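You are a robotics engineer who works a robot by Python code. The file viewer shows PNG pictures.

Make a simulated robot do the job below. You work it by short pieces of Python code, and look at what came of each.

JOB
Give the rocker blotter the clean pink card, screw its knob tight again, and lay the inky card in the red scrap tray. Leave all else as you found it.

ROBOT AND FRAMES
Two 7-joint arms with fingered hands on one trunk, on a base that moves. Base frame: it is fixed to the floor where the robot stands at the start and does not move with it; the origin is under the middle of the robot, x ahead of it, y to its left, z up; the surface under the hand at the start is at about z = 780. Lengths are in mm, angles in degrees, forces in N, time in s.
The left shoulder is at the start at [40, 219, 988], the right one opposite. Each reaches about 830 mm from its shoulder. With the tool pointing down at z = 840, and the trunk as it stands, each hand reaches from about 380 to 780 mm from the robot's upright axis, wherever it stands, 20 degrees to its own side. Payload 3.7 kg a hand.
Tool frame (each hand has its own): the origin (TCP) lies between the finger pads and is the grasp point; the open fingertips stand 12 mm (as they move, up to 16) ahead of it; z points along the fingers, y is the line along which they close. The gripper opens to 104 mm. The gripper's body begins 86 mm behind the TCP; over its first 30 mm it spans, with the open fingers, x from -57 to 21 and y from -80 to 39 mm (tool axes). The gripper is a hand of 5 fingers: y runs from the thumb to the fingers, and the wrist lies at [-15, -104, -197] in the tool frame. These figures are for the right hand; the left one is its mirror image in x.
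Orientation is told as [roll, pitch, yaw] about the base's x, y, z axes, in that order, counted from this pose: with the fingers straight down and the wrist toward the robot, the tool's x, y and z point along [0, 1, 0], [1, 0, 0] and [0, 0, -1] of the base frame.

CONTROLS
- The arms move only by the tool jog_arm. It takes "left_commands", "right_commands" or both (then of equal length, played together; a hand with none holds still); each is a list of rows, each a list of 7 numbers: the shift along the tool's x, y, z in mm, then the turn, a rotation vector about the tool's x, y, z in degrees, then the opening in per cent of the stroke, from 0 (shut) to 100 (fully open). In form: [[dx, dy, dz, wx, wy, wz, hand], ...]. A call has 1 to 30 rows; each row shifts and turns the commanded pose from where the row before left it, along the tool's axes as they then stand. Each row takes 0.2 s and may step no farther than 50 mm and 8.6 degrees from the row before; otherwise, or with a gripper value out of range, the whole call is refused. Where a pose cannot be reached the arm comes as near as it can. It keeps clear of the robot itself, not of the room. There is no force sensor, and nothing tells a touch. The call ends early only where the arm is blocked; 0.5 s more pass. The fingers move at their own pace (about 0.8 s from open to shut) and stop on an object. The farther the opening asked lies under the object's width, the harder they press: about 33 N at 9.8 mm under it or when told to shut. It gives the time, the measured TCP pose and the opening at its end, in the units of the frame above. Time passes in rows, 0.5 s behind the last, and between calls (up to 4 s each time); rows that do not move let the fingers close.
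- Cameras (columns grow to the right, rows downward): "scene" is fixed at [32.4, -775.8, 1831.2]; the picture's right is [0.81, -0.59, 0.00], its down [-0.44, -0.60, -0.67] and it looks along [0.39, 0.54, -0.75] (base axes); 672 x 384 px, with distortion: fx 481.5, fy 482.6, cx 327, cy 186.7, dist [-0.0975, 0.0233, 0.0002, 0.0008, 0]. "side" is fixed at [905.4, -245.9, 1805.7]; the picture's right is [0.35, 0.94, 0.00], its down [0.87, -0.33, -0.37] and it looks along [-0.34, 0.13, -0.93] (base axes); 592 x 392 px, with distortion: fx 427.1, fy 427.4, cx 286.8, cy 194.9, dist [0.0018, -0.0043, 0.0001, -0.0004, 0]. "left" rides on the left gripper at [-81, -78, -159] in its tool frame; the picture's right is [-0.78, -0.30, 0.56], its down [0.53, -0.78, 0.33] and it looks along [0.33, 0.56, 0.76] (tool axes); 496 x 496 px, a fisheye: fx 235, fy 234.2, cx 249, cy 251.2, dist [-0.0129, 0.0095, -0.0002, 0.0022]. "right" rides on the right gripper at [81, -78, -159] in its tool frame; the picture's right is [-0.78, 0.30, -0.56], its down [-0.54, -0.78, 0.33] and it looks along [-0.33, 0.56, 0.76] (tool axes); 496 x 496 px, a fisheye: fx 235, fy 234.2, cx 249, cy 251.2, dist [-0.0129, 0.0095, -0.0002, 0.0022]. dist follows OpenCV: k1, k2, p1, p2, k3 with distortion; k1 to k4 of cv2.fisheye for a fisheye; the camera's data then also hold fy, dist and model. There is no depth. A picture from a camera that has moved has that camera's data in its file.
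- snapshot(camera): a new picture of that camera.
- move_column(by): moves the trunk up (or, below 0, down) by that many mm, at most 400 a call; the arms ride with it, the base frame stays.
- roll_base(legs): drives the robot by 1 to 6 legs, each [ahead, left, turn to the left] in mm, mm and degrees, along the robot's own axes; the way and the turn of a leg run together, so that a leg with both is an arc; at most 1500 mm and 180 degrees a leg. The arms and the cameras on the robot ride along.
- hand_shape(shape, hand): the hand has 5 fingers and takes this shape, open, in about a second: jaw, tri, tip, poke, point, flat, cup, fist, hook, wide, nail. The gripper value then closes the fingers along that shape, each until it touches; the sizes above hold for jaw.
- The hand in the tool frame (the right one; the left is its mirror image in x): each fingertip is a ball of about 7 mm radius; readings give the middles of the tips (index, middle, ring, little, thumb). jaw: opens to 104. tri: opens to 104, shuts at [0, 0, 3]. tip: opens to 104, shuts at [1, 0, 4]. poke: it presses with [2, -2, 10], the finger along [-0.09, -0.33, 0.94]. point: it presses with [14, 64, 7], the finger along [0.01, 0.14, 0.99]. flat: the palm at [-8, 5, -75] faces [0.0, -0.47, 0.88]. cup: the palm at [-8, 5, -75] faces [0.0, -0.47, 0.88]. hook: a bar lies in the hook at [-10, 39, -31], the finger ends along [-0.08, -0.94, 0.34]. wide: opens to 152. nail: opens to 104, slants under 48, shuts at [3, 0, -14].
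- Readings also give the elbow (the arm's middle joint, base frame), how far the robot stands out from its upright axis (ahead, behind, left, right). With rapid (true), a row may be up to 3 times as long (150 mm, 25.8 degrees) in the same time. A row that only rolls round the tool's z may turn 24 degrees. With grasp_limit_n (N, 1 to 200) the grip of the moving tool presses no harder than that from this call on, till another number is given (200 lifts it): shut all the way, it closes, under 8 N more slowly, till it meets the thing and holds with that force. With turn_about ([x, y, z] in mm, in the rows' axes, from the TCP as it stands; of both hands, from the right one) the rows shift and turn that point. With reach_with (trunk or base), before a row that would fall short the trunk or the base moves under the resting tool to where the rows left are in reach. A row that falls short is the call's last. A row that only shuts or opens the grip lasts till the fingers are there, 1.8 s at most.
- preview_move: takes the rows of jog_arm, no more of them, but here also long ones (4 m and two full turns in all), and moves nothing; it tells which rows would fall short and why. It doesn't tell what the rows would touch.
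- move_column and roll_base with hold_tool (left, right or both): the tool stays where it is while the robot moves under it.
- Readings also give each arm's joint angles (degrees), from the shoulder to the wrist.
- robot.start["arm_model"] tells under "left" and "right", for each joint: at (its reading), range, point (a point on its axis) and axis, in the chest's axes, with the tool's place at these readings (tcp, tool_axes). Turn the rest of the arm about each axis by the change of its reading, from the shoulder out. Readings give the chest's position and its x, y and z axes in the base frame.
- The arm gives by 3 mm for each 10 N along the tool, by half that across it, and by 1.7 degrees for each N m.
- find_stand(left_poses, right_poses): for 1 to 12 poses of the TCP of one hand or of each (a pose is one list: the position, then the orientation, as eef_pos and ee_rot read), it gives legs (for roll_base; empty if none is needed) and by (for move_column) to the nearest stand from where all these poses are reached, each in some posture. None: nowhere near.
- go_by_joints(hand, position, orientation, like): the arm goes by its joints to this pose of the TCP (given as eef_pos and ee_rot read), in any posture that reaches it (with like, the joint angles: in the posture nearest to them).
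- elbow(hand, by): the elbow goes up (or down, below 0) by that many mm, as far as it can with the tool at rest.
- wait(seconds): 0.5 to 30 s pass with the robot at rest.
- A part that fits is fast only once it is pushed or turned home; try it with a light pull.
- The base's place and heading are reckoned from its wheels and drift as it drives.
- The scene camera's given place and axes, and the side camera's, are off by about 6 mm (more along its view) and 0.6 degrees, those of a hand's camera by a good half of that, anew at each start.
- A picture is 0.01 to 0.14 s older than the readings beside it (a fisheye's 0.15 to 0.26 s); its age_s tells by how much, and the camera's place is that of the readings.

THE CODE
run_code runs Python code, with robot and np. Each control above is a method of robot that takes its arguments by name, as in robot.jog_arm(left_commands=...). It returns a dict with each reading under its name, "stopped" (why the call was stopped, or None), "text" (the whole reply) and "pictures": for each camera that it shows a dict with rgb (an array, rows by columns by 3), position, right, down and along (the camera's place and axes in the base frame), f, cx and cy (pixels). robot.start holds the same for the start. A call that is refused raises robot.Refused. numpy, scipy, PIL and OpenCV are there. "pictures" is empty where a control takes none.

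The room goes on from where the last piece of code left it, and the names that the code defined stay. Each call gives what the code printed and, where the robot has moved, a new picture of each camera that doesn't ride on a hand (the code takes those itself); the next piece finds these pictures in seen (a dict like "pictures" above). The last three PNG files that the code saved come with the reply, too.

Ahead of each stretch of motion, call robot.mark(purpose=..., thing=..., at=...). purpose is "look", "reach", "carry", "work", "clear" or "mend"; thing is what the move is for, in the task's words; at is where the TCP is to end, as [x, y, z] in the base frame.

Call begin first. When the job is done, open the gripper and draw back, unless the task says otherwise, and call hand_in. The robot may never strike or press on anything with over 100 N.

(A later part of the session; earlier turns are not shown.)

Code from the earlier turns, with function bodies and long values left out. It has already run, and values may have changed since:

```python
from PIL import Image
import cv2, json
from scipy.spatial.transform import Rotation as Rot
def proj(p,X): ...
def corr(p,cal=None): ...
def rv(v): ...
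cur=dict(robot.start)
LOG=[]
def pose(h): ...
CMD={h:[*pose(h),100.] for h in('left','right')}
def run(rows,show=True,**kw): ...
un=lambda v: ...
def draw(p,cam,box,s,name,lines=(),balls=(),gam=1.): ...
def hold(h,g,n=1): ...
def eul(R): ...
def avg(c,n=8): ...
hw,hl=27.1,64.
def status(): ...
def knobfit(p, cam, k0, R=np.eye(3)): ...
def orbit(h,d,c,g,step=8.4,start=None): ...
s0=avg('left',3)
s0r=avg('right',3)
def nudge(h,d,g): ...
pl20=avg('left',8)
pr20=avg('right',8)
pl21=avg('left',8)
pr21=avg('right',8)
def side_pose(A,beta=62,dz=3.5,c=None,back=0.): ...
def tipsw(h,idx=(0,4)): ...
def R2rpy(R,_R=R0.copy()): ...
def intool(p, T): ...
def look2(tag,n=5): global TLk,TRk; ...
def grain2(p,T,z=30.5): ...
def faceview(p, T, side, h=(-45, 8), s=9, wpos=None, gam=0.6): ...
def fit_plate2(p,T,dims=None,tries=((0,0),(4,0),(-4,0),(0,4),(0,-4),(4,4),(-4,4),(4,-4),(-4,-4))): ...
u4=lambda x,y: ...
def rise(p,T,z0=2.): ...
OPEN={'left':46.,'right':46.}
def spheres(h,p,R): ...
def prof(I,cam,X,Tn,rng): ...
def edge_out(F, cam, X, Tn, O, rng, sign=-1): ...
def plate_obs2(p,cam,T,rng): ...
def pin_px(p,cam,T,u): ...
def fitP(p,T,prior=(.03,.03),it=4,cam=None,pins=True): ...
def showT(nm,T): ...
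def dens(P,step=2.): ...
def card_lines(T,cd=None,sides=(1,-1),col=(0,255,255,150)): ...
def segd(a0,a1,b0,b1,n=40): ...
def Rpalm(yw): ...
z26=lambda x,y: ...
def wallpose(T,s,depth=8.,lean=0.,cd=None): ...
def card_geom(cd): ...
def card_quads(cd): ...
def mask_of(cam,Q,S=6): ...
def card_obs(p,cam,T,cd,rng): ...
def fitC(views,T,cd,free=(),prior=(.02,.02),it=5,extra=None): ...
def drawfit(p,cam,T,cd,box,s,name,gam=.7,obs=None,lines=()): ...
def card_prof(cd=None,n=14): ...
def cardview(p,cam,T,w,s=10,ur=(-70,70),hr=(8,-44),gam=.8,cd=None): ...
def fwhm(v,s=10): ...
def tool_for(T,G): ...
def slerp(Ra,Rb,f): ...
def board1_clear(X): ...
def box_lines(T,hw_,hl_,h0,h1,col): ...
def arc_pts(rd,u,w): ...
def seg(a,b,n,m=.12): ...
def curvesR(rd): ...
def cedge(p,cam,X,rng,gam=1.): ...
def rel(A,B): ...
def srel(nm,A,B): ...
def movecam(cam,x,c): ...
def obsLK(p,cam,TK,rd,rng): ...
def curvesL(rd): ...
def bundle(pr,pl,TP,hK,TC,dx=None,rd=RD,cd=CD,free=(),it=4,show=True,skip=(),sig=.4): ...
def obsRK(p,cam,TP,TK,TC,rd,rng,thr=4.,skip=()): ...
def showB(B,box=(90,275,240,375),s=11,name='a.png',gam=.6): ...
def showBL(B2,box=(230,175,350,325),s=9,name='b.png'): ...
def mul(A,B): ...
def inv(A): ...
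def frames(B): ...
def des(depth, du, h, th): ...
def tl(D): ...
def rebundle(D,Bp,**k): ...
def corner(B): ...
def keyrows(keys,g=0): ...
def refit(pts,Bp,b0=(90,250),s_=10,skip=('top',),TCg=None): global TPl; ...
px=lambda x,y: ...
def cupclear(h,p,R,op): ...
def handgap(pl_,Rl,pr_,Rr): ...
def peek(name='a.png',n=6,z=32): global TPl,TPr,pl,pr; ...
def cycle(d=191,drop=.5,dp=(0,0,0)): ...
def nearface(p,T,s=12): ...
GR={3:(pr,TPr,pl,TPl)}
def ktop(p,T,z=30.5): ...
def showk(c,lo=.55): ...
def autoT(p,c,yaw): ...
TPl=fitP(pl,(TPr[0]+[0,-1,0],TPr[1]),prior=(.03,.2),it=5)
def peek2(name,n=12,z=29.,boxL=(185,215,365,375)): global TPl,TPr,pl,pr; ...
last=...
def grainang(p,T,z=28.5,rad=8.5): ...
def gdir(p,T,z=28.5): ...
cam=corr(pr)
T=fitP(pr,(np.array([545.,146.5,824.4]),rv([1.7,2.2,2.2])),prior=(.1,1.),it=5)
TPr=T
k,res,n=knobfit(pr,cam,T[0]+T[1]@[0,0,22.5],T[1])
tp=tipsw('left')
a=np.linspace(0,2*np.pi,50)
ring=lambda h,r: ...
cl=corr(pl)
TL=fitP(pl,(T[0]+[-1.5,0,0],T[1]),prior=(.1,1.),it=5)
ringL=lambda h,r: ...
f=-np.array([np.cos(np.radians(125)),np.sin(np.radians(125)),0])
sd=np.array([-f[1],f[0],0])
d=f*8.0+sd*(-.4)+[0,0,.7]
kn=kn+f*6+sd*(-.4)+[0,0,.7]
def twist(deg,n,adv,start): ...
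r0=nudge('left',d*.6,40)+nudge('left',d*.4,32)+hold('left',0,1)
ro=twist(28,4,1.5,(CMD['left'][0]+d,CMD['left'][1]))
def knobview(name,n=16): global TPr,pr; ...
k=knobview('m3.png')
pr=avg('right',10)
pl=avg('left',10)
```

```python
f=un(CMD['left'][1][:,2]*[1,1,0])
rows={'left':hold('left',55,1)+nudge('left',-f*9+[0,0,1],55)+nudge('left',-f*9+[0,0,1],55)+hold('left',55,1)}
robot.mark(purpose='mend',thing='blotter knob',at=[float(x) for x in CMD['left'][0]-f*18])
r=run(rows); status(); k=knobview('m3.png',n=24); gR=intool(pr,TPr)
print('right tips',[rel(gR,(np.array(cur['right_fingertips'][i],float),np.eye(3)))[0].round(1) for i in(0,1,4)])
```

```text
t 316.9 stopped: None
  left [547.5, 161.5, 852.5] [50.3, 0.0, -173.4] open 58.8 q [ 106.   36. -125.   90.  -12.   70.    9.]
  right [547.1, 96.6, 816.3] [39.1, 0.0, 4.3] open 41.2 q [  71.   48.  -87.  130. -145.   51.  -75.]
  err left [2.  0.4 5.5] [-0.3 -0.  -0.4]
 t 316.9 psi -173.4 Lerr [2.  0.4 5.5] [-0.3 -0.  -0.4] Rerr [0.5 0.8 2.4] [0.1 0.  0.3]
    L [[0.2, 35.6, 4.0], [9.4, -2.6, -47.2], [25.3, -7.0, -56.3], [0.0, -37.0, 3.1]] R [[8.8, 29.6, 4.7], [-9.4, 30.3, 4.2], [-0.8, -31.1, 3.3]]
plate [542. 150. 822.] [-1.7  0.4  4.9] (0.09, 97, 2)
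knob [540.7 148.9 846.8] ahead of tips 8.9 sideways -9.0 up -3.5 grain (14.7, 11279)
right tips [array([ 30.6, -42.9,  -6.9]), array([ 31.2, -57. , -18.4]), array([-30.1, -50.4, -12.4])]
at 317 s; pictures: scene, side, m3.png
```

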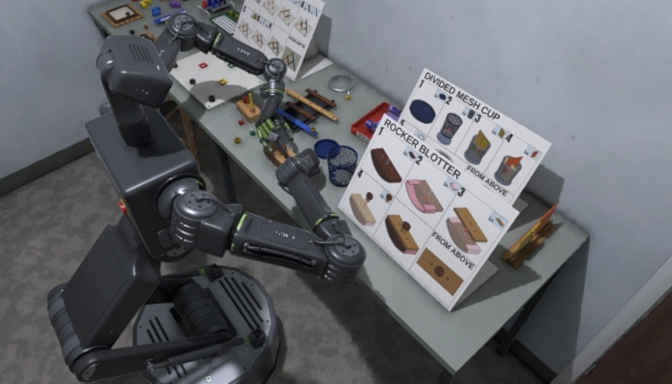

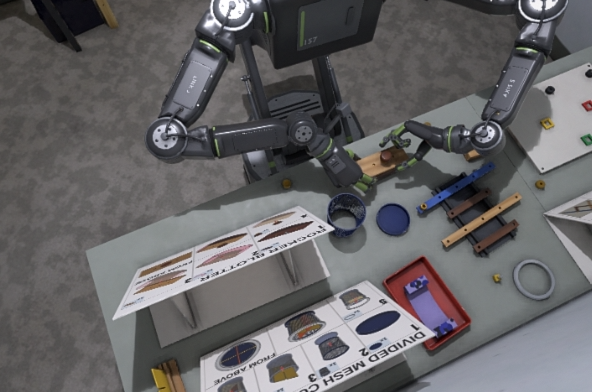

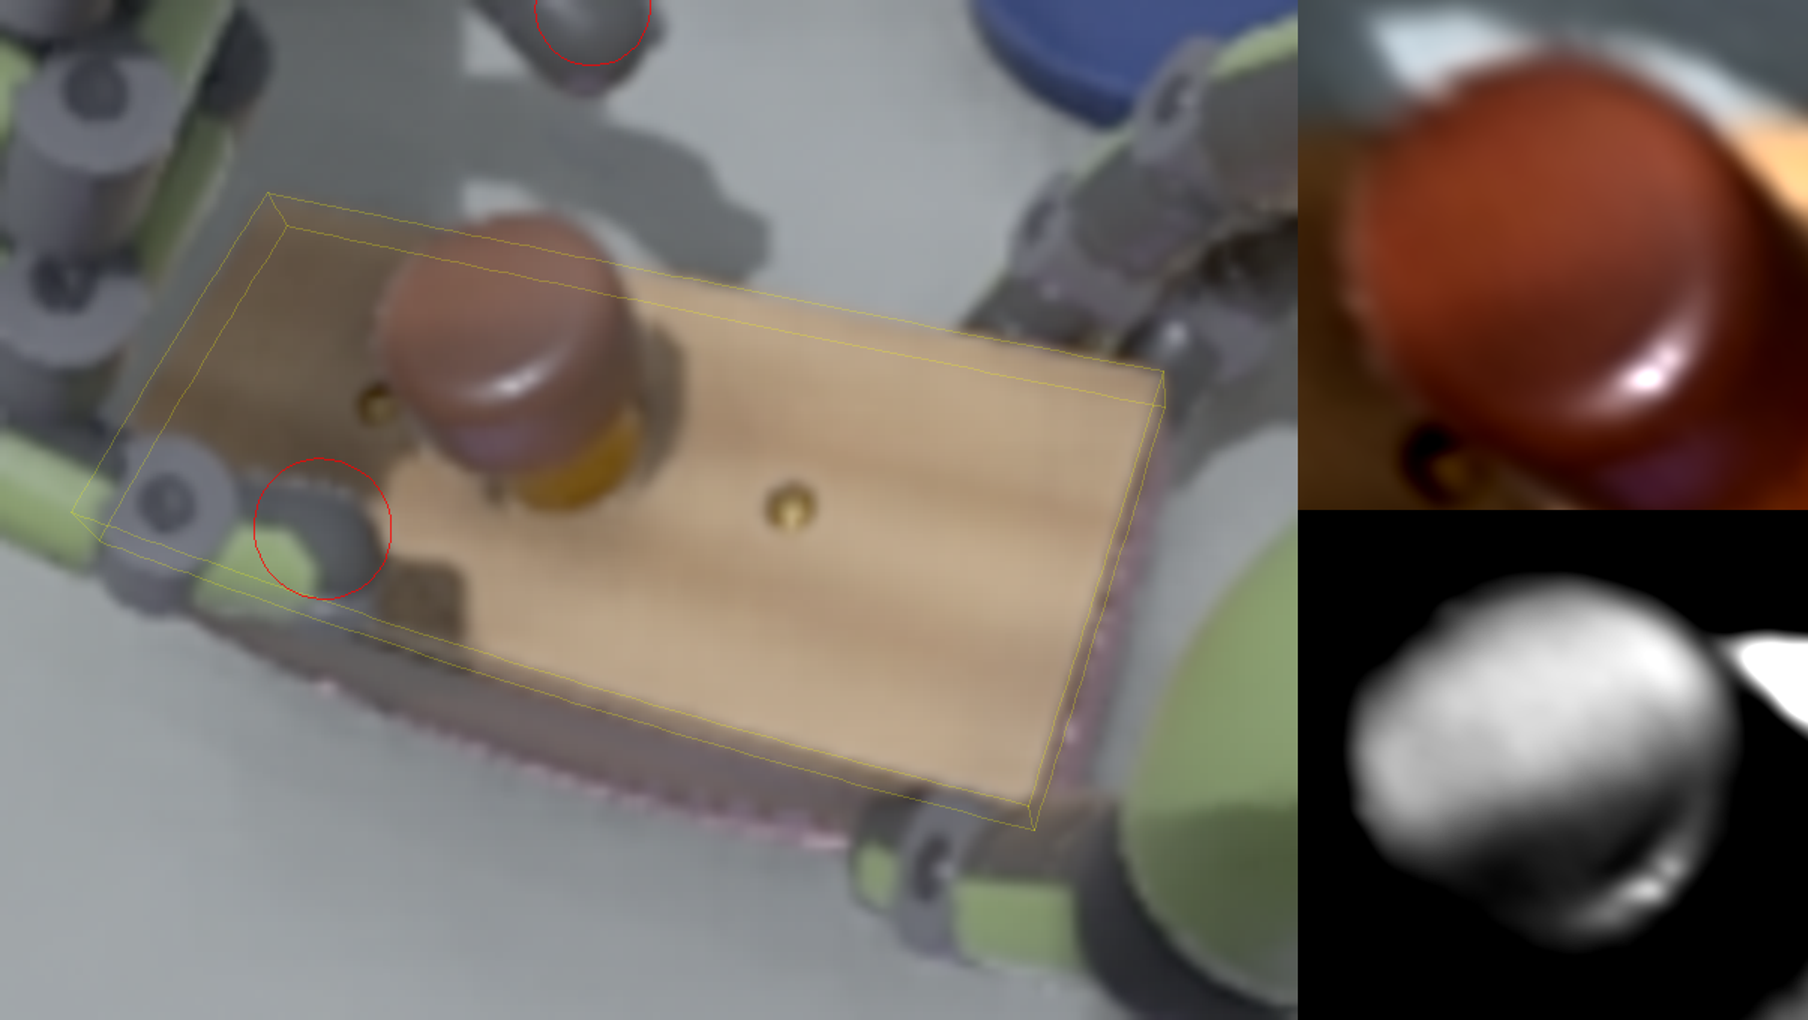

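```python
GR[8]=(pr,TPr,pl,TPl)
for c in LOG:
    if c['time_s'] in(37.0,46.1,53.0,56.4,65.1,74.8,77.3,78.0,78.8,80.1,81.3,83.8) and c['time_s']!=last: last=c['time_s']; print(last,c['left_shape'],c['left_opening'],[c['left_fingertips'][i] for i in(0,1,4)],c['left_eef_pos'],c['left_ee_rot'],'R',c['right_eef_pos'],c['right_ee_rot'])
row1=np.hstack([np.array(draw(p,corr(p),np.array([205,235,345,355]),5,None,gam=.6)) for p in(s0,pl20,pl21)])
row2=np.hstack([np.array(draw(p,corr(p),np.array([130,205,270,325]),5,None,gam=.6)) for p in(s0r,pr20,pr21)])
Image.fromarray(np.vstack([row1,row2])).resize((1890,1080),Image.BICUBIC).save('n1.png')
```

```text
37.0 jaw 18.4 [[-6.3, 11.3, 3.4], [11.1, 17.6, 4.5], [-1.1, -17.6, 2.2]] [542.2, 155.8, 852.3] [0.0, 0.1, -170.0] R [549.1, 116.1, 806.2] [42.0, 0.0, 7.0]
46.1 jaw 21.5 [[-7.0, 16.0, 4.0], [10.8, 16.9, 3.4], [0.5, -16.9, 2.3]] [544.9, 152.2, 851.0] [-0.1, 0.2, -170.1] R [548.0, 115.3, 806.6] [42.1, 0.2, 7.1]
53.0 jaw 18.3 [[-6.1, 12.1, 4.3], [11.2, 16.4, 4.3], [-0.8, -22.1, 3.0]] [542.3, 143.2, 847.7] [-0.2, -0.2, -48.1] R [548.8, 115.8, 806.6] [41.9, 0.1, 7.1]
56.4 jaw 21.7 [[-5.5, 13.4, 3.6], [11.2, 16.4, 4.3], [-0.3, -23.2, 2.5]] [542.5, 148.2, 851.1] [-0.1, -0.1, -77.8] R [548.8, 116.3, 806.9] [41.9, 0.0, 7.1]
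65.1 tri 8.8 [[-8.5, 6.3, 2.2], [8.6, 5.2, 1.0], [-1.2, -3.6, -0.2]] [546.8, 149.2, 871.6] [0.2, -0.1, -165.1] R [547.9, 117.1, 806.1] [41.9, 0.1, 7.1]
74.8 tri 52.9 [[-8.9, 34.9, 3.6], [9.1, 33.5, 4.1], [0.0, -35.4, 3.1]] [530.0, 177.6, 865.5] [62.3, -0.1, -150.0] R [547.9, 117.7, 806.3] [41.9, 0.1, 7.1]
77.3 tri 19.1 [[-10.2, 16.9, 4.1], [9.4, 11.9, 2.4], [-1.2, -17.5, 2.2]] [544.5, 152.2, 851.4] [62.3, -0.1, -149.8] R [549.1, 117.2, 806.9] [42.0, 0.1, 7.1]
78.0 tri 15.8 [[-10.2, 16.9, 4.1], [11.4, 12.2, 1.8], [1.0, -16.5, 2.1]] [545.5, 153.0, 848.1] [62.4, -0.2, -149.9] R [549.1, 117.0, 806.6] [42.0, 0.1, 7.1]
78.8 tri 14.5 [[-11.7, 16.0, 3.3], [10.4, 13.3, 2.2], [0.8, -17.6, 1.1]] [541.5, 152.6, 849.1] [62.4, -0.2, -134.4] R [548.2, 118.4, 806.7] [41.9, 0.3, 7.4]
80.1 tri 16.3 [[-0.7, 16.7, 3.6], [9.9, 11.3, 2.7], [-0.7, -17.4, 1.5]] [544.0, 150.6, 849.5] [62.8, -0.3, -118.2] R [548.1, 117.6, 806.7] [41.9, 0.2, 7.4]
81.3 tri 15.2 [[-4.3, 16.8, 4.5], [10.1, 7.7, 0.8], [-1.1, -16.4, 1.7]] [544.4, 149.1, 851.2] [62.7, -0.4, -98.1] R [547.9, 117.1, 806.2] [41.9, 0.1, 7.5]
83.8 tri 15.2 [[-4.3, 16.8, 4.5], [8.6, 9.0, 1.5], [4.9, -14.8, 0.7]] [546.4, 149.9, 850.2] [62.8, -0.8, -97.8] R [549.1, 117.8, 805.7] [41.9, 0.1, 7.4]
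at 317 s; pictures: n1.png
```

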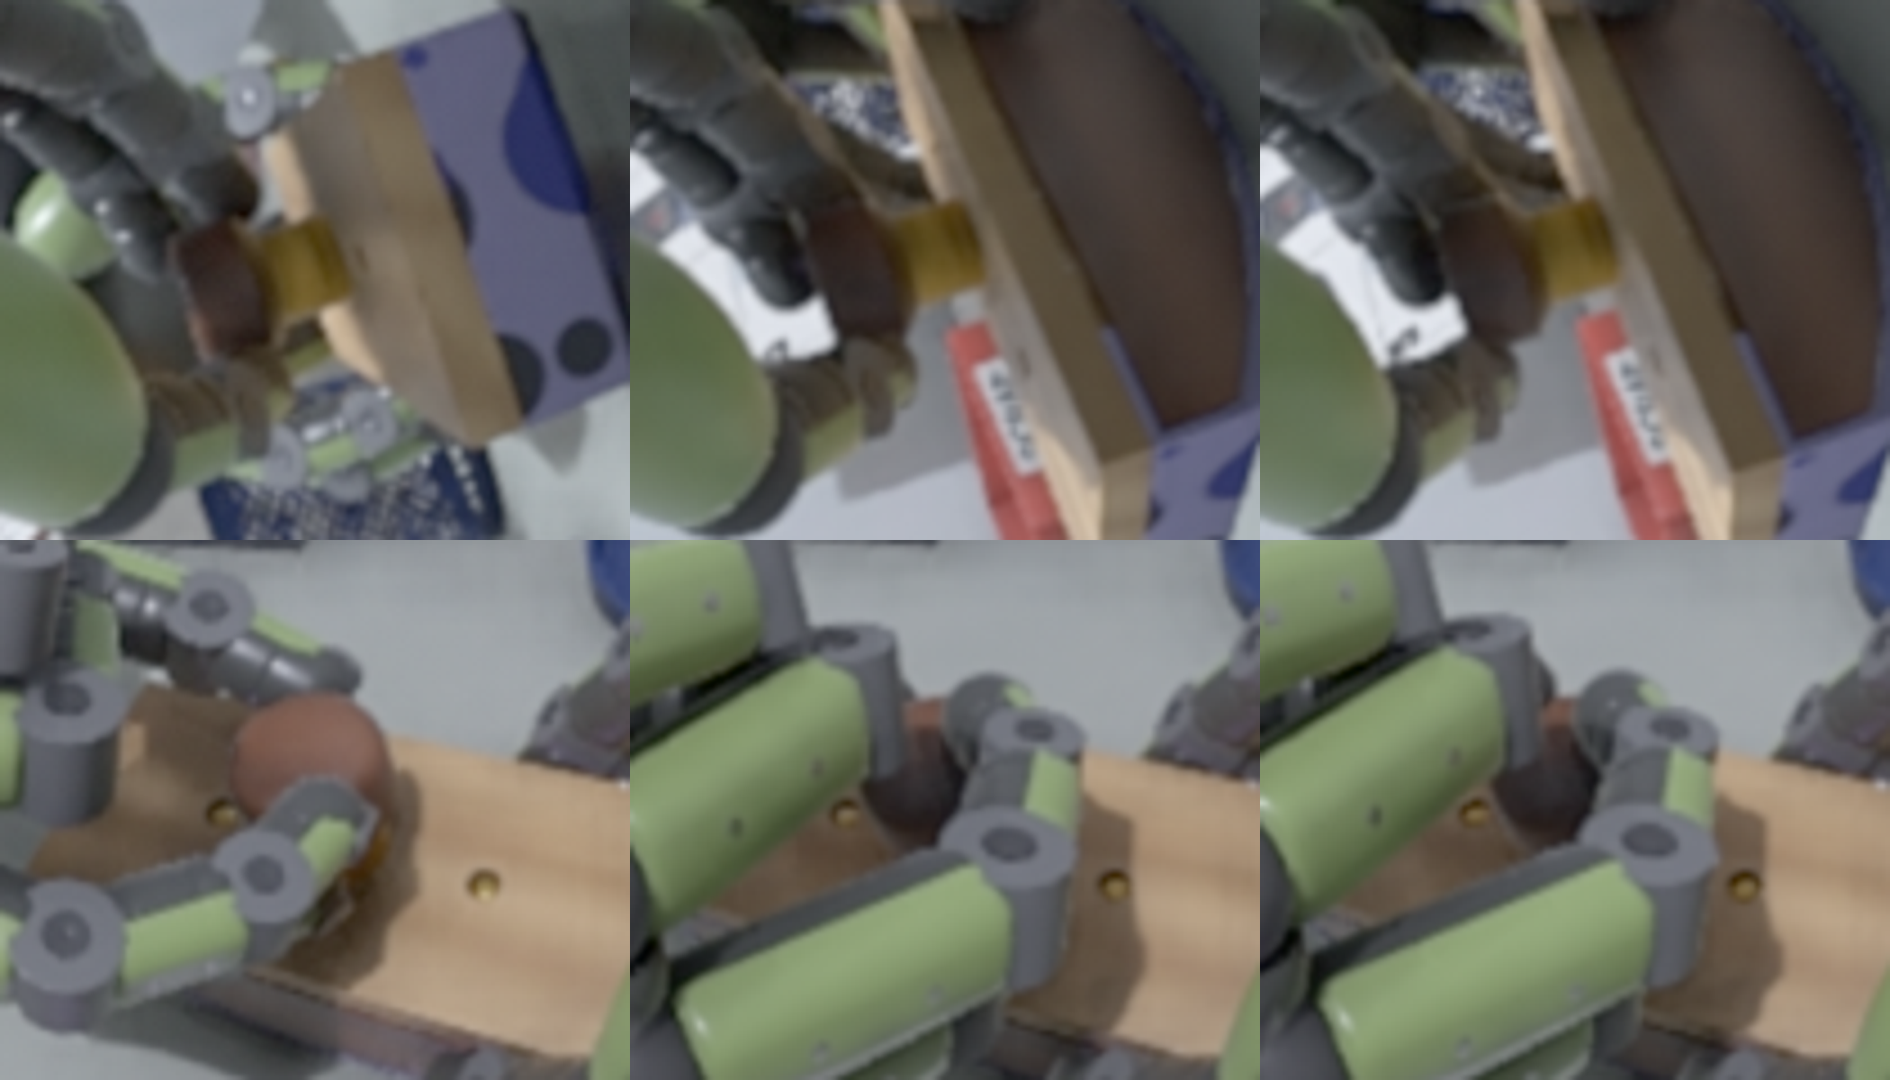

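```python
k=knobview('kv_now.png')
status()
for c in ['scene','side','right','left']:
    p=avg(c,4)
    print(c,p['rgb'].shape)
ps=[avg(c,6) for c in ['left','right']]
im=np.hstack([np.clip(255*(np.asarray(p['rgb'],float)/255)**.7,0,255).astype(np.uint8) for p in ps])
Image.fromarray(im).resize((1984,992),Image.BICUBIC).save('hands_now.png')
ps=[avg(c,6) for c in ['scene','side']]
a=Image.fromarray(np.asarray(ps[0]['rgb']).astype(np.uint8)).resize((1344,768),Image.BICUBIC); b=Image.fromarray(np.asarray(ps[1]['rgb']).astype(np.uint8)).resize((1184,784),Image.BICUBIC)
W=Image.new('RGB',(1344,1552)); W.paste(a,(0,0)); W.paste(b,(0,768)); W.save('fixed_now.png')
```

```text
plate [542.  149.9 822.1] [-1.7  0.4  4.9] (0.09, 97, 2)
knob [540.7 148.9 846.8] ahead of tips 8.8 sideways -9.0 up -3.5 grain (14.8, 11279)
 t 316.9 psi -173.4 Lerr [2.  0.4 5.5] [-0.3 -0.  -0.4] Rerr [0.5 0.8 2.4] [0.1 0.  0.3]
    L [[0.2, 35.6, 4.0], [9.4, -2.6, -47.2], [25.3, -7.0, -56.3], [0.0, -37.0, 3.1]] R [[8.8, 29.6, 4.7], [-9.4, 30.3, 4.2], [-0.8, -31.1, 3.3]]
scene (384, 672, 3)
side (392, 592, 3)
right (496, 496, 3)
left (496, 496, 3)
at 317 s; pictures: kv_now.png, hands_now.png, fixed_now.png
```

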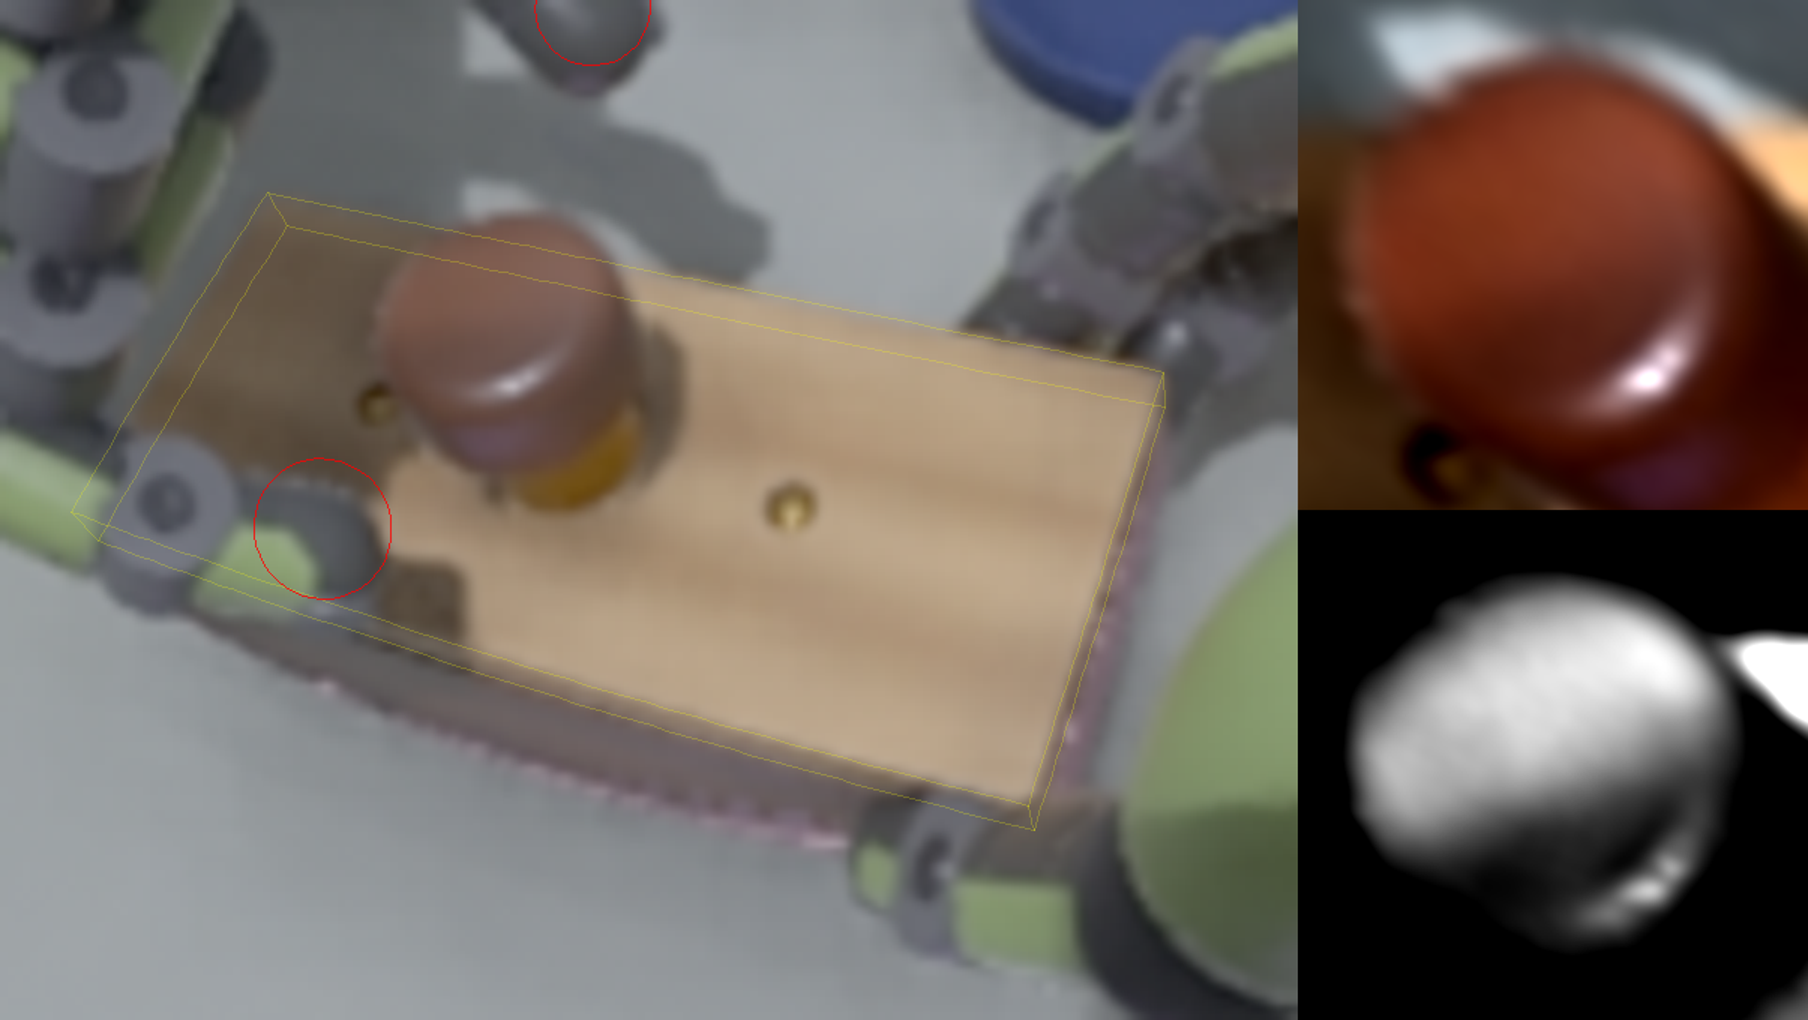

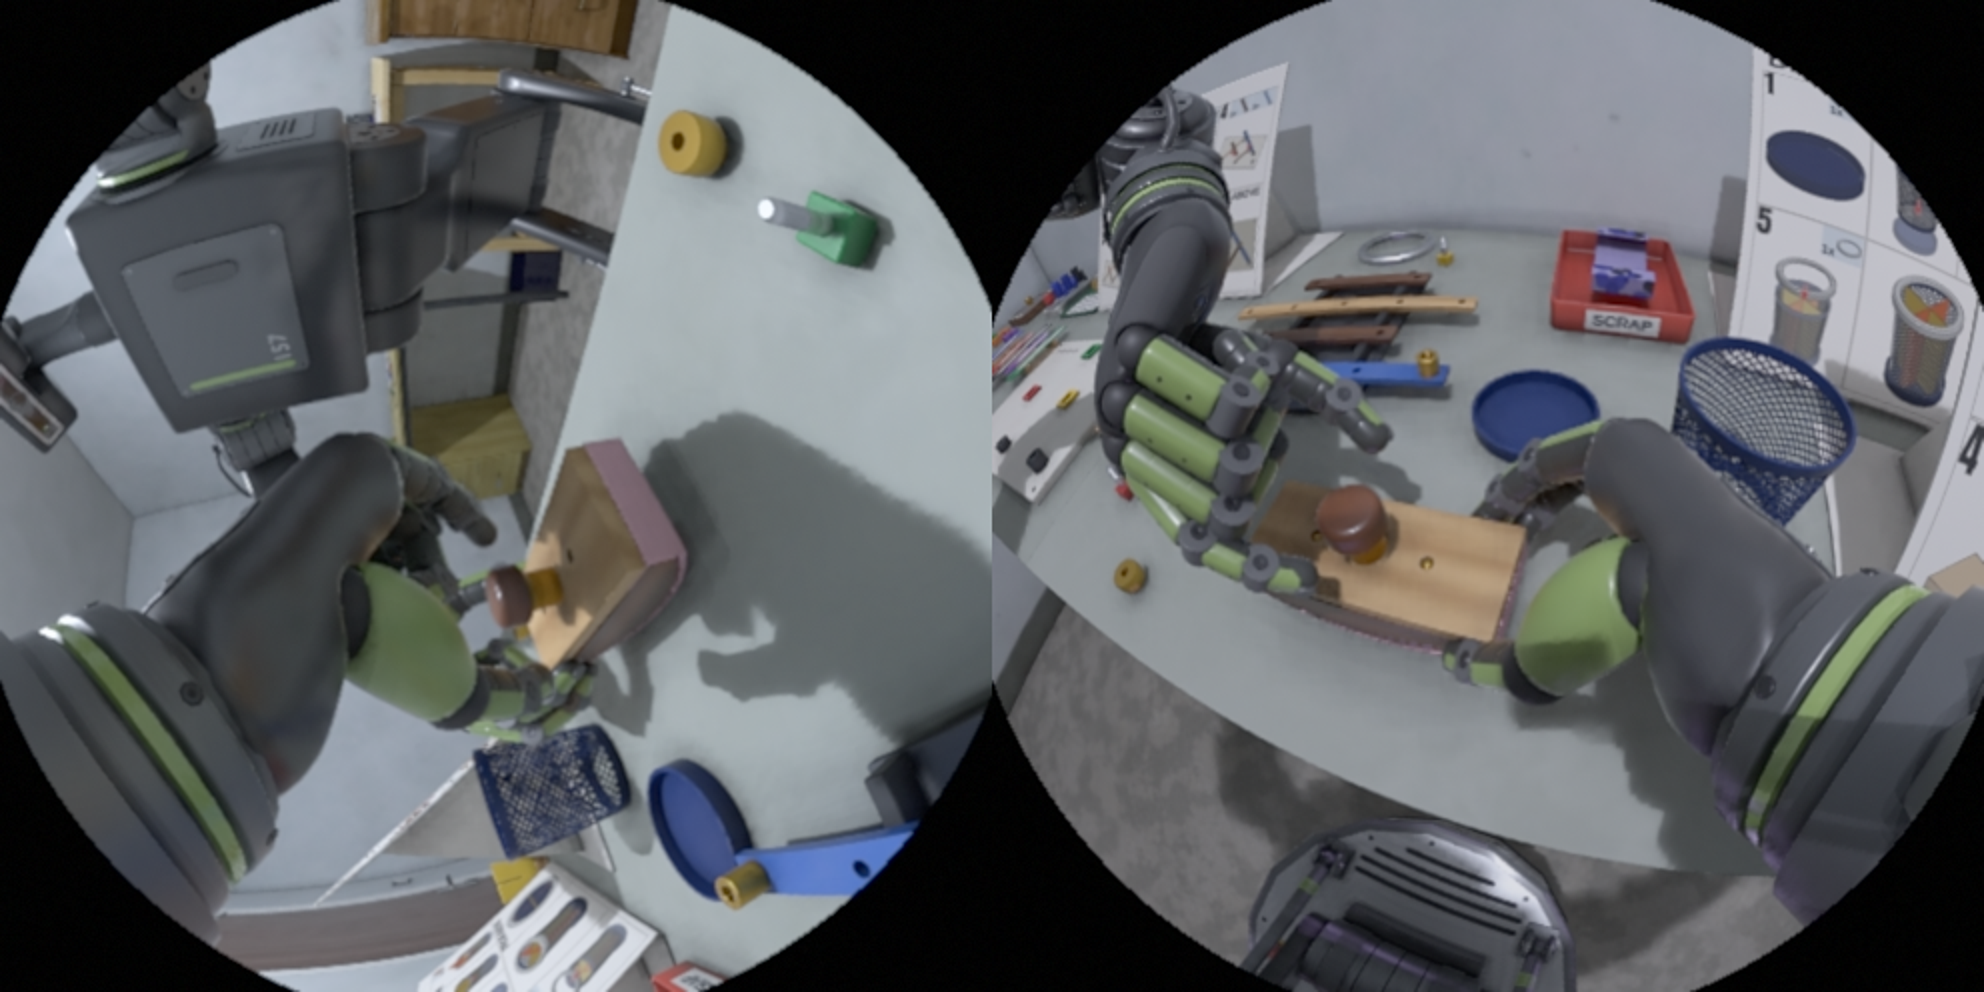

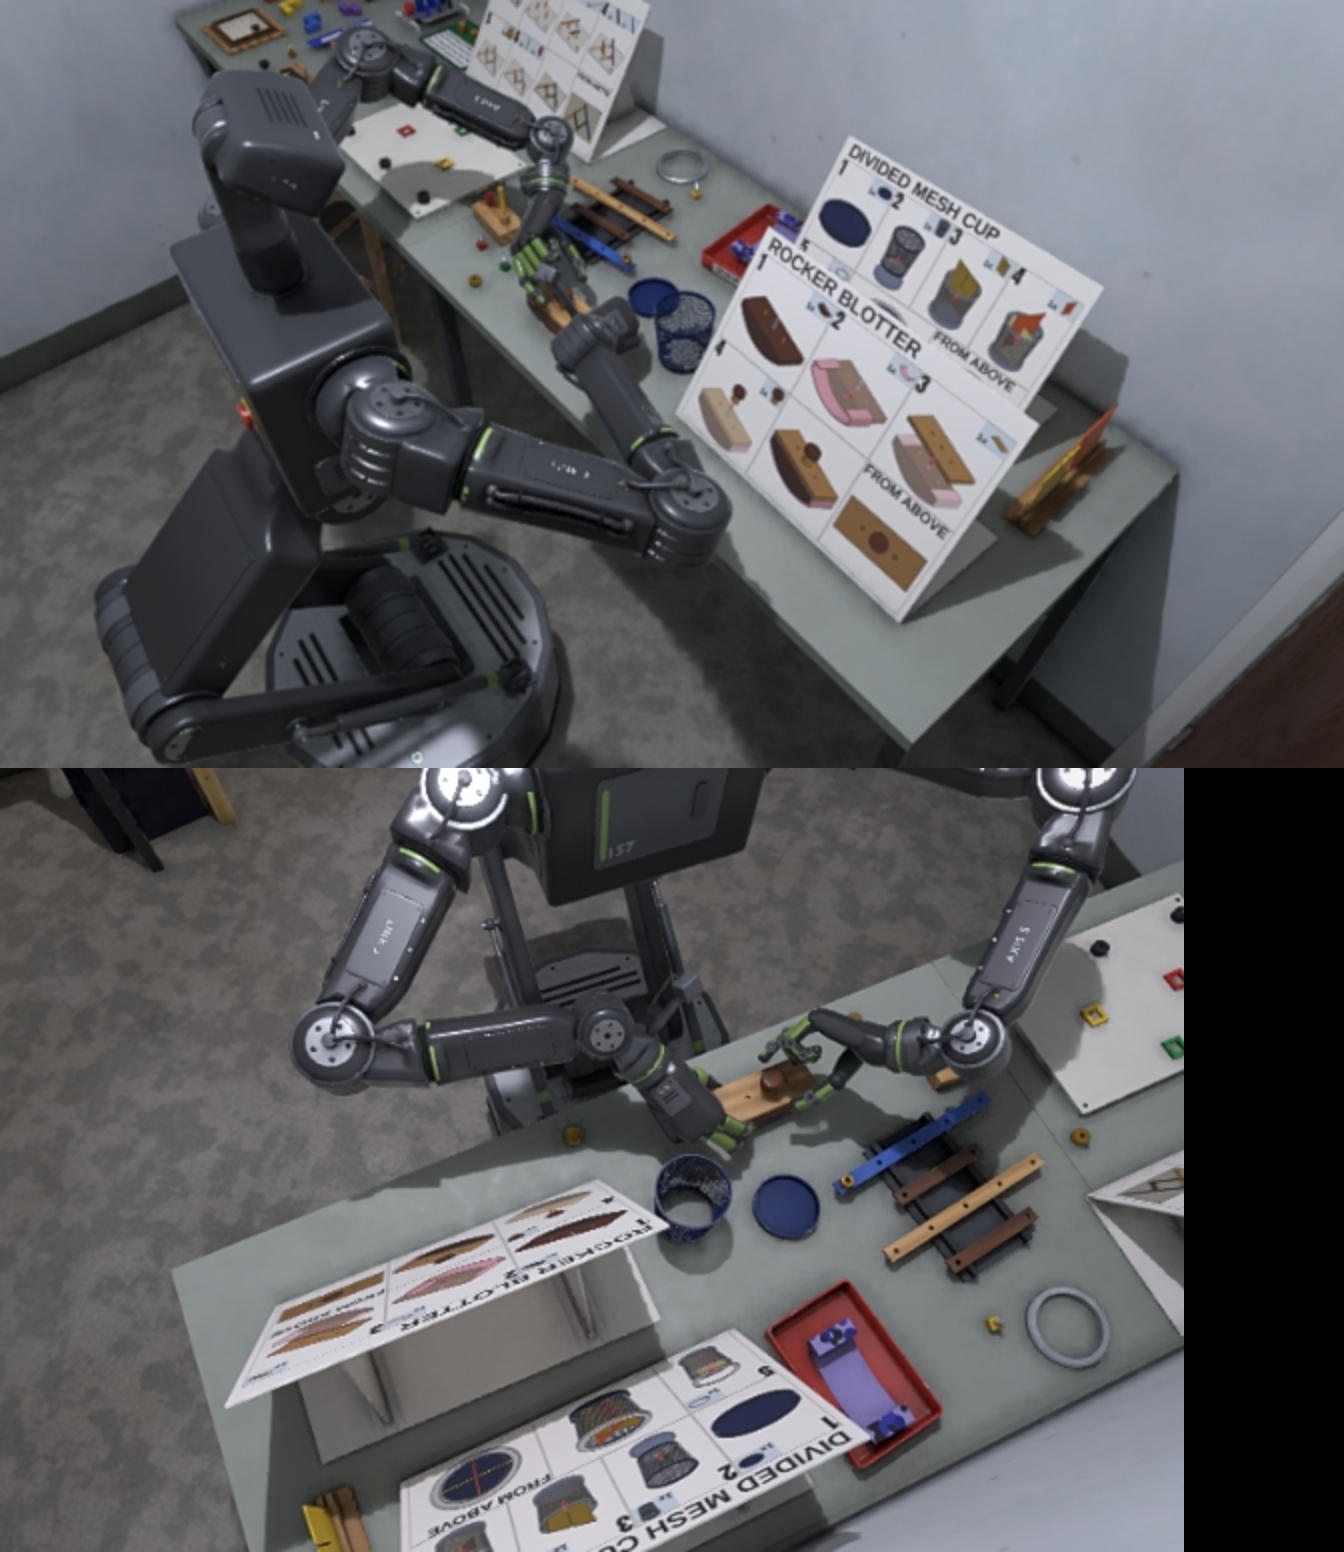

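```python
print(OPEN)
kn=np.array([541.,149.,845.])
pR,RR=pose('right')
for beta in (55,62,70,78):
    for A in (200,190,180,170,160,150):
        p,R=side_pose(A,beta)
        print(beta,A,handgap(p,R,pR,RR))
```

```text
{'left': 46, 'right': 50}
55 200 [(12.0, 'idxmcp', 'thumbmcp'), (17.0, 'idxmcp', 'thenar')]
55 190 [(16.0, 'idxpip', 'thumbmcp'), (17.0, 'idxpip', 'thumbip')]
55 180 [(14.0, 'idxpip', 'thumbip'), (16.0, 'idxpip', 'thumbmcp')]
55 170 [(14.0, 'idxpip', 'thumbip'), (19.0, 'idxpip', 'thumbmcp')]
55 160 [(17.0, 'idxpip', 'thumbip'), (23.0, 'tipI', 'tipT')]
55 150 [(23.0, 'idxpip', 'thumbip'), (23.0, 'tipI', 'tipT')]
62 200 [(9.0, 'idxmcp', 'thumbmcp'), (18.0, 'idxmcp', 'thenar')]
62 190 [(15.0, 'idxpip', 'thumbip'), (16.0, 'idxpip', 'thumbmcp')]
62 180 [(11.0, 'idxpip', 'thumbip'), (16.0, 'idxpip', 'thumbmcp')]
62 170 [(11.0, 'idxpip', 'thumbip'), (19.0, 'idxpip', 'thumbmcp')]
62 160 [(16.0, 'idxpip', 'thumbip'), (22.0, 'tipI', 'tipT')]
62 150 [(22.0, 'idxpip', 'thumbip'), (23.0, 'tipI', 'tipT')]
70 200 [(7.0, 'idxmcp', 'thumbmcp'), (13.0, 'idxmcp', 'thumbip')]
70 190 [(12.0, 'idxpip', 'thumbip'), (15.0, 'idxpip', 'tipT')]
70 180 [(9.0, 'idxpip', 'thumbip'), (14.0, 'idxpip', 'tipT')]
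70 170 [(9.0, 'idxpip', 'thumbip'), (16.0, 'idxpip', 'tipT')]
70 160 [(14.0, 'idxpip', 'thumbip'), (20.0, 'idxpip', 'tipT')]
70 150 [(21.0, 'idxpip', 'thumbip'), (23.0, 'tipI', 'tipT')]
78 200 [(5.0, 'idxmcp', 'thumbip'), (7.0, 'idxmcp', 'thumbmcp')]
78 190 [(11.0, 'idxpip', 'thumbip'), (12.0, 'idxpip', 'tipT')]
78 180 [(7.0, 'idxpip', 'thumbip'), (11.0, 'idxpip', 'tipT')]
78 170 [(7.0, 'idxpip', 'thumbip'), (13.0, 'idxpip', 'tipT')]
78 160 [(12.0, 'idxpip', 'thumbip'), (17.0, 'idxpip', 'tipT')]
78 150 [(19.0, 'idxpip', 'thumbip'), (22.0, 'tipI', 'tipT')]
at 317 s; pictures: none, as the robot has not moved
```

```python
def longrows(h,poses,start=None):
    p,R=start or CMD[h][:2]; rows=[]
    for p2,R2 in poses:
        rows.append([*map(float,R.T@(p2-p)),*map(float,np.degrees(Rot.from_matrix(R.T@R2).as_rotvec())),50.]); p,R=p2,R2
    return rows
print(cur['chest position'],cur['chest axes'],cur['left_elbow'],cur['trunk travel left (down, up)'])
for beta in (62,70,76):
    for A1 in (195,185,175):
        ps=[side_pose(140,(50+beta)/2,back=18),side_pose(A1,beta,back=10),side_pose(A1,beta),side_pose(A1-20,beta),side_pose(A1-40,beta)]
        r=robot.preview_move(left_commands=longrows('left',ps)); print(beta,A1,r['text'][:420].replace('\n',' '))
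print([ (j['range']) for j in robot.start['arm_model']['left']['joints']] if 'joints' in robot.start['arm_model']['left'] else robot.start['arm_model']['left'])
```

```text
[136.5, 107.7, 1043.5] [[1.0, -0.0017, -0.0017], [0.0017, 1.0, 0.0], [0.0017, 0.0, 1.0]] [434.8, 497.8, 1108.4] [-280.0, 191.0]
62 195 left hand would fall short: row 2, 3, 4 (row 2: joint 4 at its end (1 is at the shoulder); short by 6.0 mm and 24.0 degrees; another posture of the arm reaches the last pose; with reach_with the robot looks for a place from which the rows are in reach) left fingertips at the last pose, as now bent (base frame): [[526.0, 117.0, 849.0], [506.0, 170.0, 881.0], [508.0, 173.0, 899.0], [508.0, 174.0, 913.0], [557.0, 183.0,
62 185 left hand would fall short: row 2, 3 (row 2: joint 4 at its end (1 is at the shoulder); short by 4.0 mm and 16.0 degrees; another posture of the arm reaches the last pose; with reach_with the robot looks for a place from which the rows are in reach) left fingertips at the last pose, as now bent (base frame): [[521.0, 120.0, 849.0], [510.0, 175.0, 881.0], [512.0, 179.0, 899.0], [513.0, 180.0, 913.0], [563.0, 180.0, 85
62 175 left hand would fall short: row 2 (row 2: joint 4 at its end (1 is at the shoulder); short by 2.0 mm and 5.0 degrees; another posture of the arm reaches the last pose; with reach_with the robot looks for a place from which the rows are in reach) left fingertips at the last pose, as now bent (base frame): [[516.0, 124.0, 849.0], [515.0, 180.0, 881.0], [518.0, 183.0, 899.0], [519.0, 184.0, 913.0], [568.0, 176.0, 850.0]
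70 195 left hand would fall short: row 2, 3, 4 (row 2: joint 4 at its end (1 is at the shoulder); short by 8.0 mm and 28.0 degrees; another posture of the arm reaches the last pose; with reach_with the robot looks for a place from which the rows are in reach) left fingertips at the last pose, as now bent (base frame): [[526.0, 117.0, 849.0], [503.0, 171.0, 875.0], [502.0, 176.0, 893.0], [501.0, 178.0, 907.0], [557.0, 183.0,
70 185 left hand would fall short: row 2, 3, 4 (row 2: joint 4 at its end (1 is at the shoulder); short by 5.0 mm and 17.0 degrees; another posture of the arm reaches the last pose; with reach_with the robot looks for a place from which the rows are in reach) left fingertips at the last pose, as now bent (base frame): [[521.0, 120.0, 849.0], [507.0, 178.0, 875.0], [507.0, 183.0, 893.0], [506.0, 184.0, 907.0], [563.0, 180.0,
70 175 left hand would fall short: row 2 (row 2: joint 4 at its end (1 is at the shoulder); short by 2.0 mm and 7.0 degrees; another posture of the arm reaches the last pose; with reach_with the robot looks for a place from which the rows are in reach) left fingertips at the last pose, as now bent (base frame): [[516.0, 124.0, 849.0], [512.0, 183.0, 875.0], [513.0, 188.0, 893.0], [513.0, 190.0, 906.0], [567.0, 176.0, 850.0]
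76 195 left hand would fall short: row 2, 3, 4 (row 2: joint 4 at its end (1 is at the shoulder); short by 8.0 mm and 29.0 degrees; another posture of the arm reaches the last pose; with reach_with the robot looks for a place from which the rows are in reach) left fingertips at the last pose, as now bent (base frame): [[526.0, 117.0, 849.0], [500.0, 172.0, 870.0], [498.0, 178.0, 888.0], [495.0, 180.0, 901.0], [557.0, 183.0,
76 185 left hand would fall short: row 2, 3 (row 2: joint 4 at its end (1 is at the shoulder); short by 5.0 mm and 18.0 degrees; another posture of the arm reaches the last pose; with reach_with the robot looks for a place from which the rows are in reach) left fingertips at the last pose, as now bent (base frame): [[521.0, 120.0, 849.0], [505.0, 179.0, 870.0], [503.0, 185.0, 888.0], [501.0, 188.0, 901.0], [562.0, 180.0, 84
76 175 left hand would fall short: row 2 (row 2: joint 4 at its end (1 is at the shoulder); short by 2.0 mm and 6.0 degrees; another posture of the arm reaches the last pose; with reach_with the robot looks for a place from which the rows are in reach) left fingertips at the last pose, as now bent (base frame): [[516.0, 124.0, 849.0], [511.0, 185.0, 870.0], [510.0, 191.0, 888.0], [509.0, 194.0, 901.0], [567.0, 176.0, 849.0]
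{'at': [95.21, 40.97, -42.17, 94.45, 66.2, -115.26, 37.93], 'range': [[-66.0, 170.0], [-23.0, 147.0], [-147.0, 147.0], [2.0, 144.0], [-164.0, 164.0], [-115.0, 115.0], [-172.0, 172.0]], 'point': [[38.1, 150.5, 0.7], [38.1, 219.0, 0.7], [109.7, 281.4, 7.4], [284.0, 416.8, 38.5], [328.6, 377.0, 113.3], [390.4, 266.2, 266.8], [423.6, 266.2, 223.0]], 'axis': [[0.0, -1.0, -0.0001], [-0.0928, -0.0001, 0.9957], [-0.7518, -0.6557, -0.0701], [0.5461, -0.5595, -0.6235], [-0.3102, 0.5564, -0.7709], [-0.4916, -0.7879, -0.3709], [-0.6035, 0.0012, 0.7973]], 'slides': [False, False, False, False, False, False, False], 'tcp': [495.2, 251.0, 69.8], 'tool_axes': [[0.0019, 1.0, -0.0001], [1.0, -0.0019, 0.0021], [0.0021, -0.0001, -1.0]]}
at 317 s; pictures: scene, side
```

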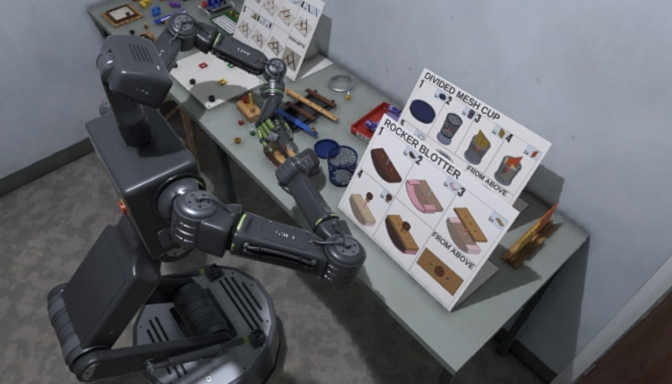

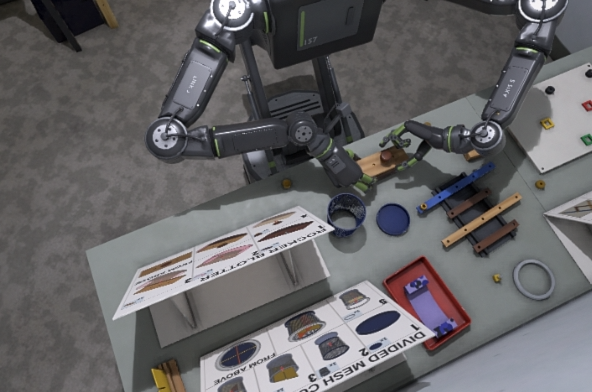

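```python
pl=avg('left',16); best=None
for dx in(0,3):
  for dz in(-2,1,4):
    T=fitP(pl,(TPr[0]+[dx,0,dz],TPr[1]),prior=(.03,.4),it=5); sc=fitP.info[0]/fitP.info[1]**2
    print(T[0].round(1),eul(T[1]).round(1),fitP.info)
    if best is None or sc<best[0]: best=(sc,T)
TPl=best[1]; kL=TPl[0]+TPl[1]@[0,0,22.5]; print('knob by left plate',kL.round(1)); 
kL2=knobfit(pl,corr(pl),kL,TPl[1]); print('knob outline L',kL2)
t=np.linspace(0,2*np.pi,50)
def rings(T,col=(0,255,255,150)): return [(T[0]+(np.c_[r*np.cos(t),r*np.sin(t),np.full(50,h)])@T[1].T,col) for r,h in((13,19.5),(13,25),(10,28))]
a=np.array(draw(pl,corr(pl),np.array([215,235,335,345]),8,None,lines=box_lines(TPl,hw,hl,0,-7.4,(255,255,0,90))+rings(TPl),balls=[(x,7) for x in tipsw('left')],gam=.6))
b=np.array(draw(pr,corr(pr),np.array([125,198,235,308]),8,None,lines=box_lines(TPr,hw,hl,0,-7.4,(255,255,0,90))+rings(TPr),balls=[(x,7) for x in tipsw('left')],gam=.6))
Image.fromarray(np.hstack([a,b])).save('a.png')
```

```text
[547.3 176.4 830.7] [ 0.3 -5.2  1.2] (0.29, 91, 0)
[540.  150.7 822.1] [-2.8  0.   5.6] (0.1, 86, 0)
[540.  150.5 822. ] [-2.8  0.1  5.6] (0.1, 85, 0)
[543.7 146.9 819.2] [-4.3 -1.9  6.4] (0.12, 58, 0)
[545.9 166.3 826.5] [-2.4  0.7  5. ] (0.2, 87, 0)
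[544.  147.9 825. ] [ 0.8 -0.   0.5] (0.21, 91, 0)
knob by left plate [539.9 151.8 844.6]
knob outline L (array([540.1, 146.8, 844.8]), np.float64(0.46813197216846664), 53)
at 317 s; pictures: a.png
```

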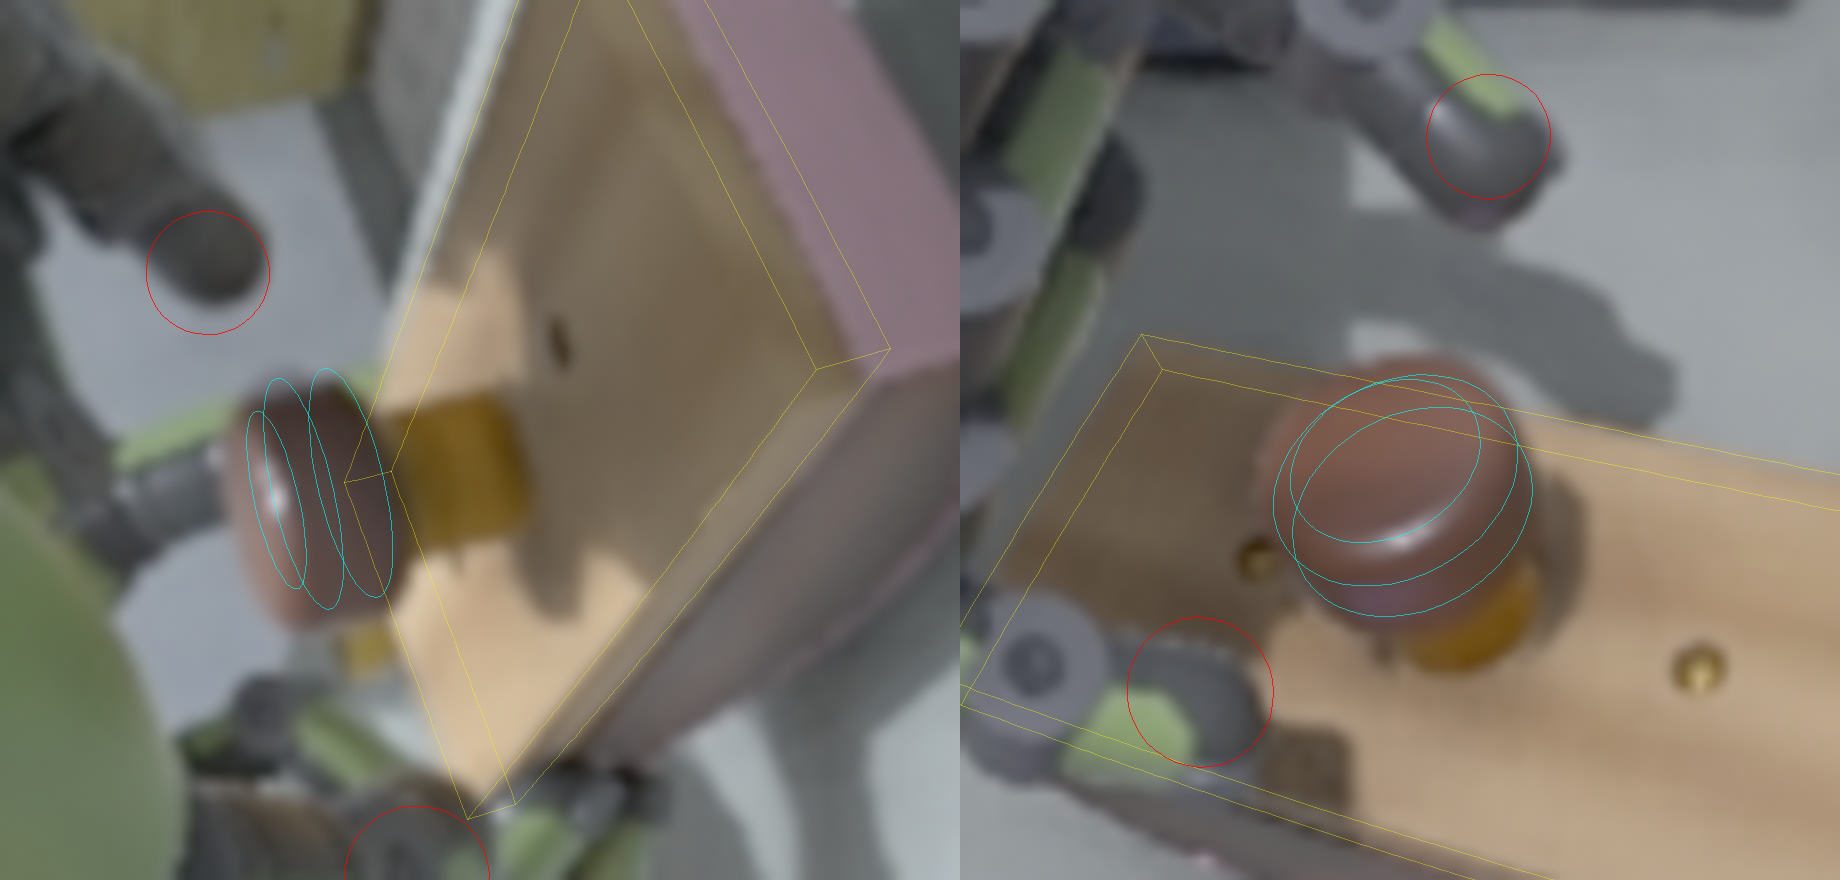

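```python
def bestT(p,c0):
    best=None
    for ro_ in(-6,-3,0,3,6):
        for dx in (0,3):
            try: T=fitP(p,(np.array(c0)+[dx,-1.3*ro_,0],rv([ro_,1,3])),prior=(.03,.15),it=4)
            except Exception as e: continue
            sc=fitP.info[0]/fitP.info[1]**2/(1+fitP.info[2])
            if best is None or sc<best[0]: best=(sc,T,fitP.info)
    return best[1],best[2]
def sideplane(p,T,s=12):
    cam=corr(p); v=T[1].T@(cam['position']-T[0]); a=un(np.cross([0,0,1],v)); d=un(v-[0,0,22]); b=np.cross(d,a)
    g=np.arange(-24,24,1/s); U,V=np.meshgrid(g,-np.arange(-22,26,1/s))
    X=np.array([0,0,22.])+U[...,None]*a+V[...,None]*b; px=proj(cam,X.reshape(-1,3)@T[1].T+T[0]).reshape(*U.shape,2).astype(np.float32)
    I=cv2.remap(np.asarray(p['rgb']).astype(np.float32),px[...,0],px[...,1],cv2.INTER_CUBIC); return (255*np.clip(I/255,0,1)**.6).astype(np.uint8),np.degrees(np.arcsin(d[2]))
ims=[];TT={}
for n_ in ['pr6','pr10','pr11','pr13','pr17','pr']:
    p=globals()[n_]; T,info=bestT(p,[543,150,823]); TT[n_]=T
    I,el=sideplane(p,T); ims.append(I); print(n_,T[0].round(1),eul(T[1]).round(1),info,'rise',rise(p,T),'elev',round(el,1),'grain',gdir(p,T))
W=np.vstack([np.hstack(ims[:3]),np.hstack(ims[3:])]); W[::72,:]=(W[::72,:]*.6).astype(np.uint8); Image.fromarray(W).save('a.png')
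```

```text
pr6 [544.7 145.6 825.6] [-1.9 -2.4  5.8] (0.1, 74, 0) rise (1.17, -1.13) elev 49.6 grain (4.3, 5781)
pr10 [545.8 159.4 820.8] [-6.3 -3.1  7.6] (0.39, 65, 0) rise (2.24, -0.75) elev 44.4 grain (-180.0, 0)
pr11 [544.1 150.1 822.6] [-1.6  1.1  9. ] (0.11, 44, 0) rise (1.65, -4.84) elev 48.1 grain (-180.0, 11279)
pr13 [546.1 151.5 823.2] [-1.   1.1  3.7] (0.09, 35, 0) rise (-2.29, 0.66) elev 47.8 grain (65.1, 1273)
pr17 [546.2 158.4 819.2] [-3.  -0.7  3.7] (0.11, 68, 0) rise (0.97, -2.97) elev 47.0 grain (-154.9, 1181)
pr [542.  150.  822.1] [-1.7  0.4  4.9] (0.09, 97, 2) rise (-0.52, 0.12) elev 48.8 grain (14.8, 11279)
at 317 s; pictures: a.png
```

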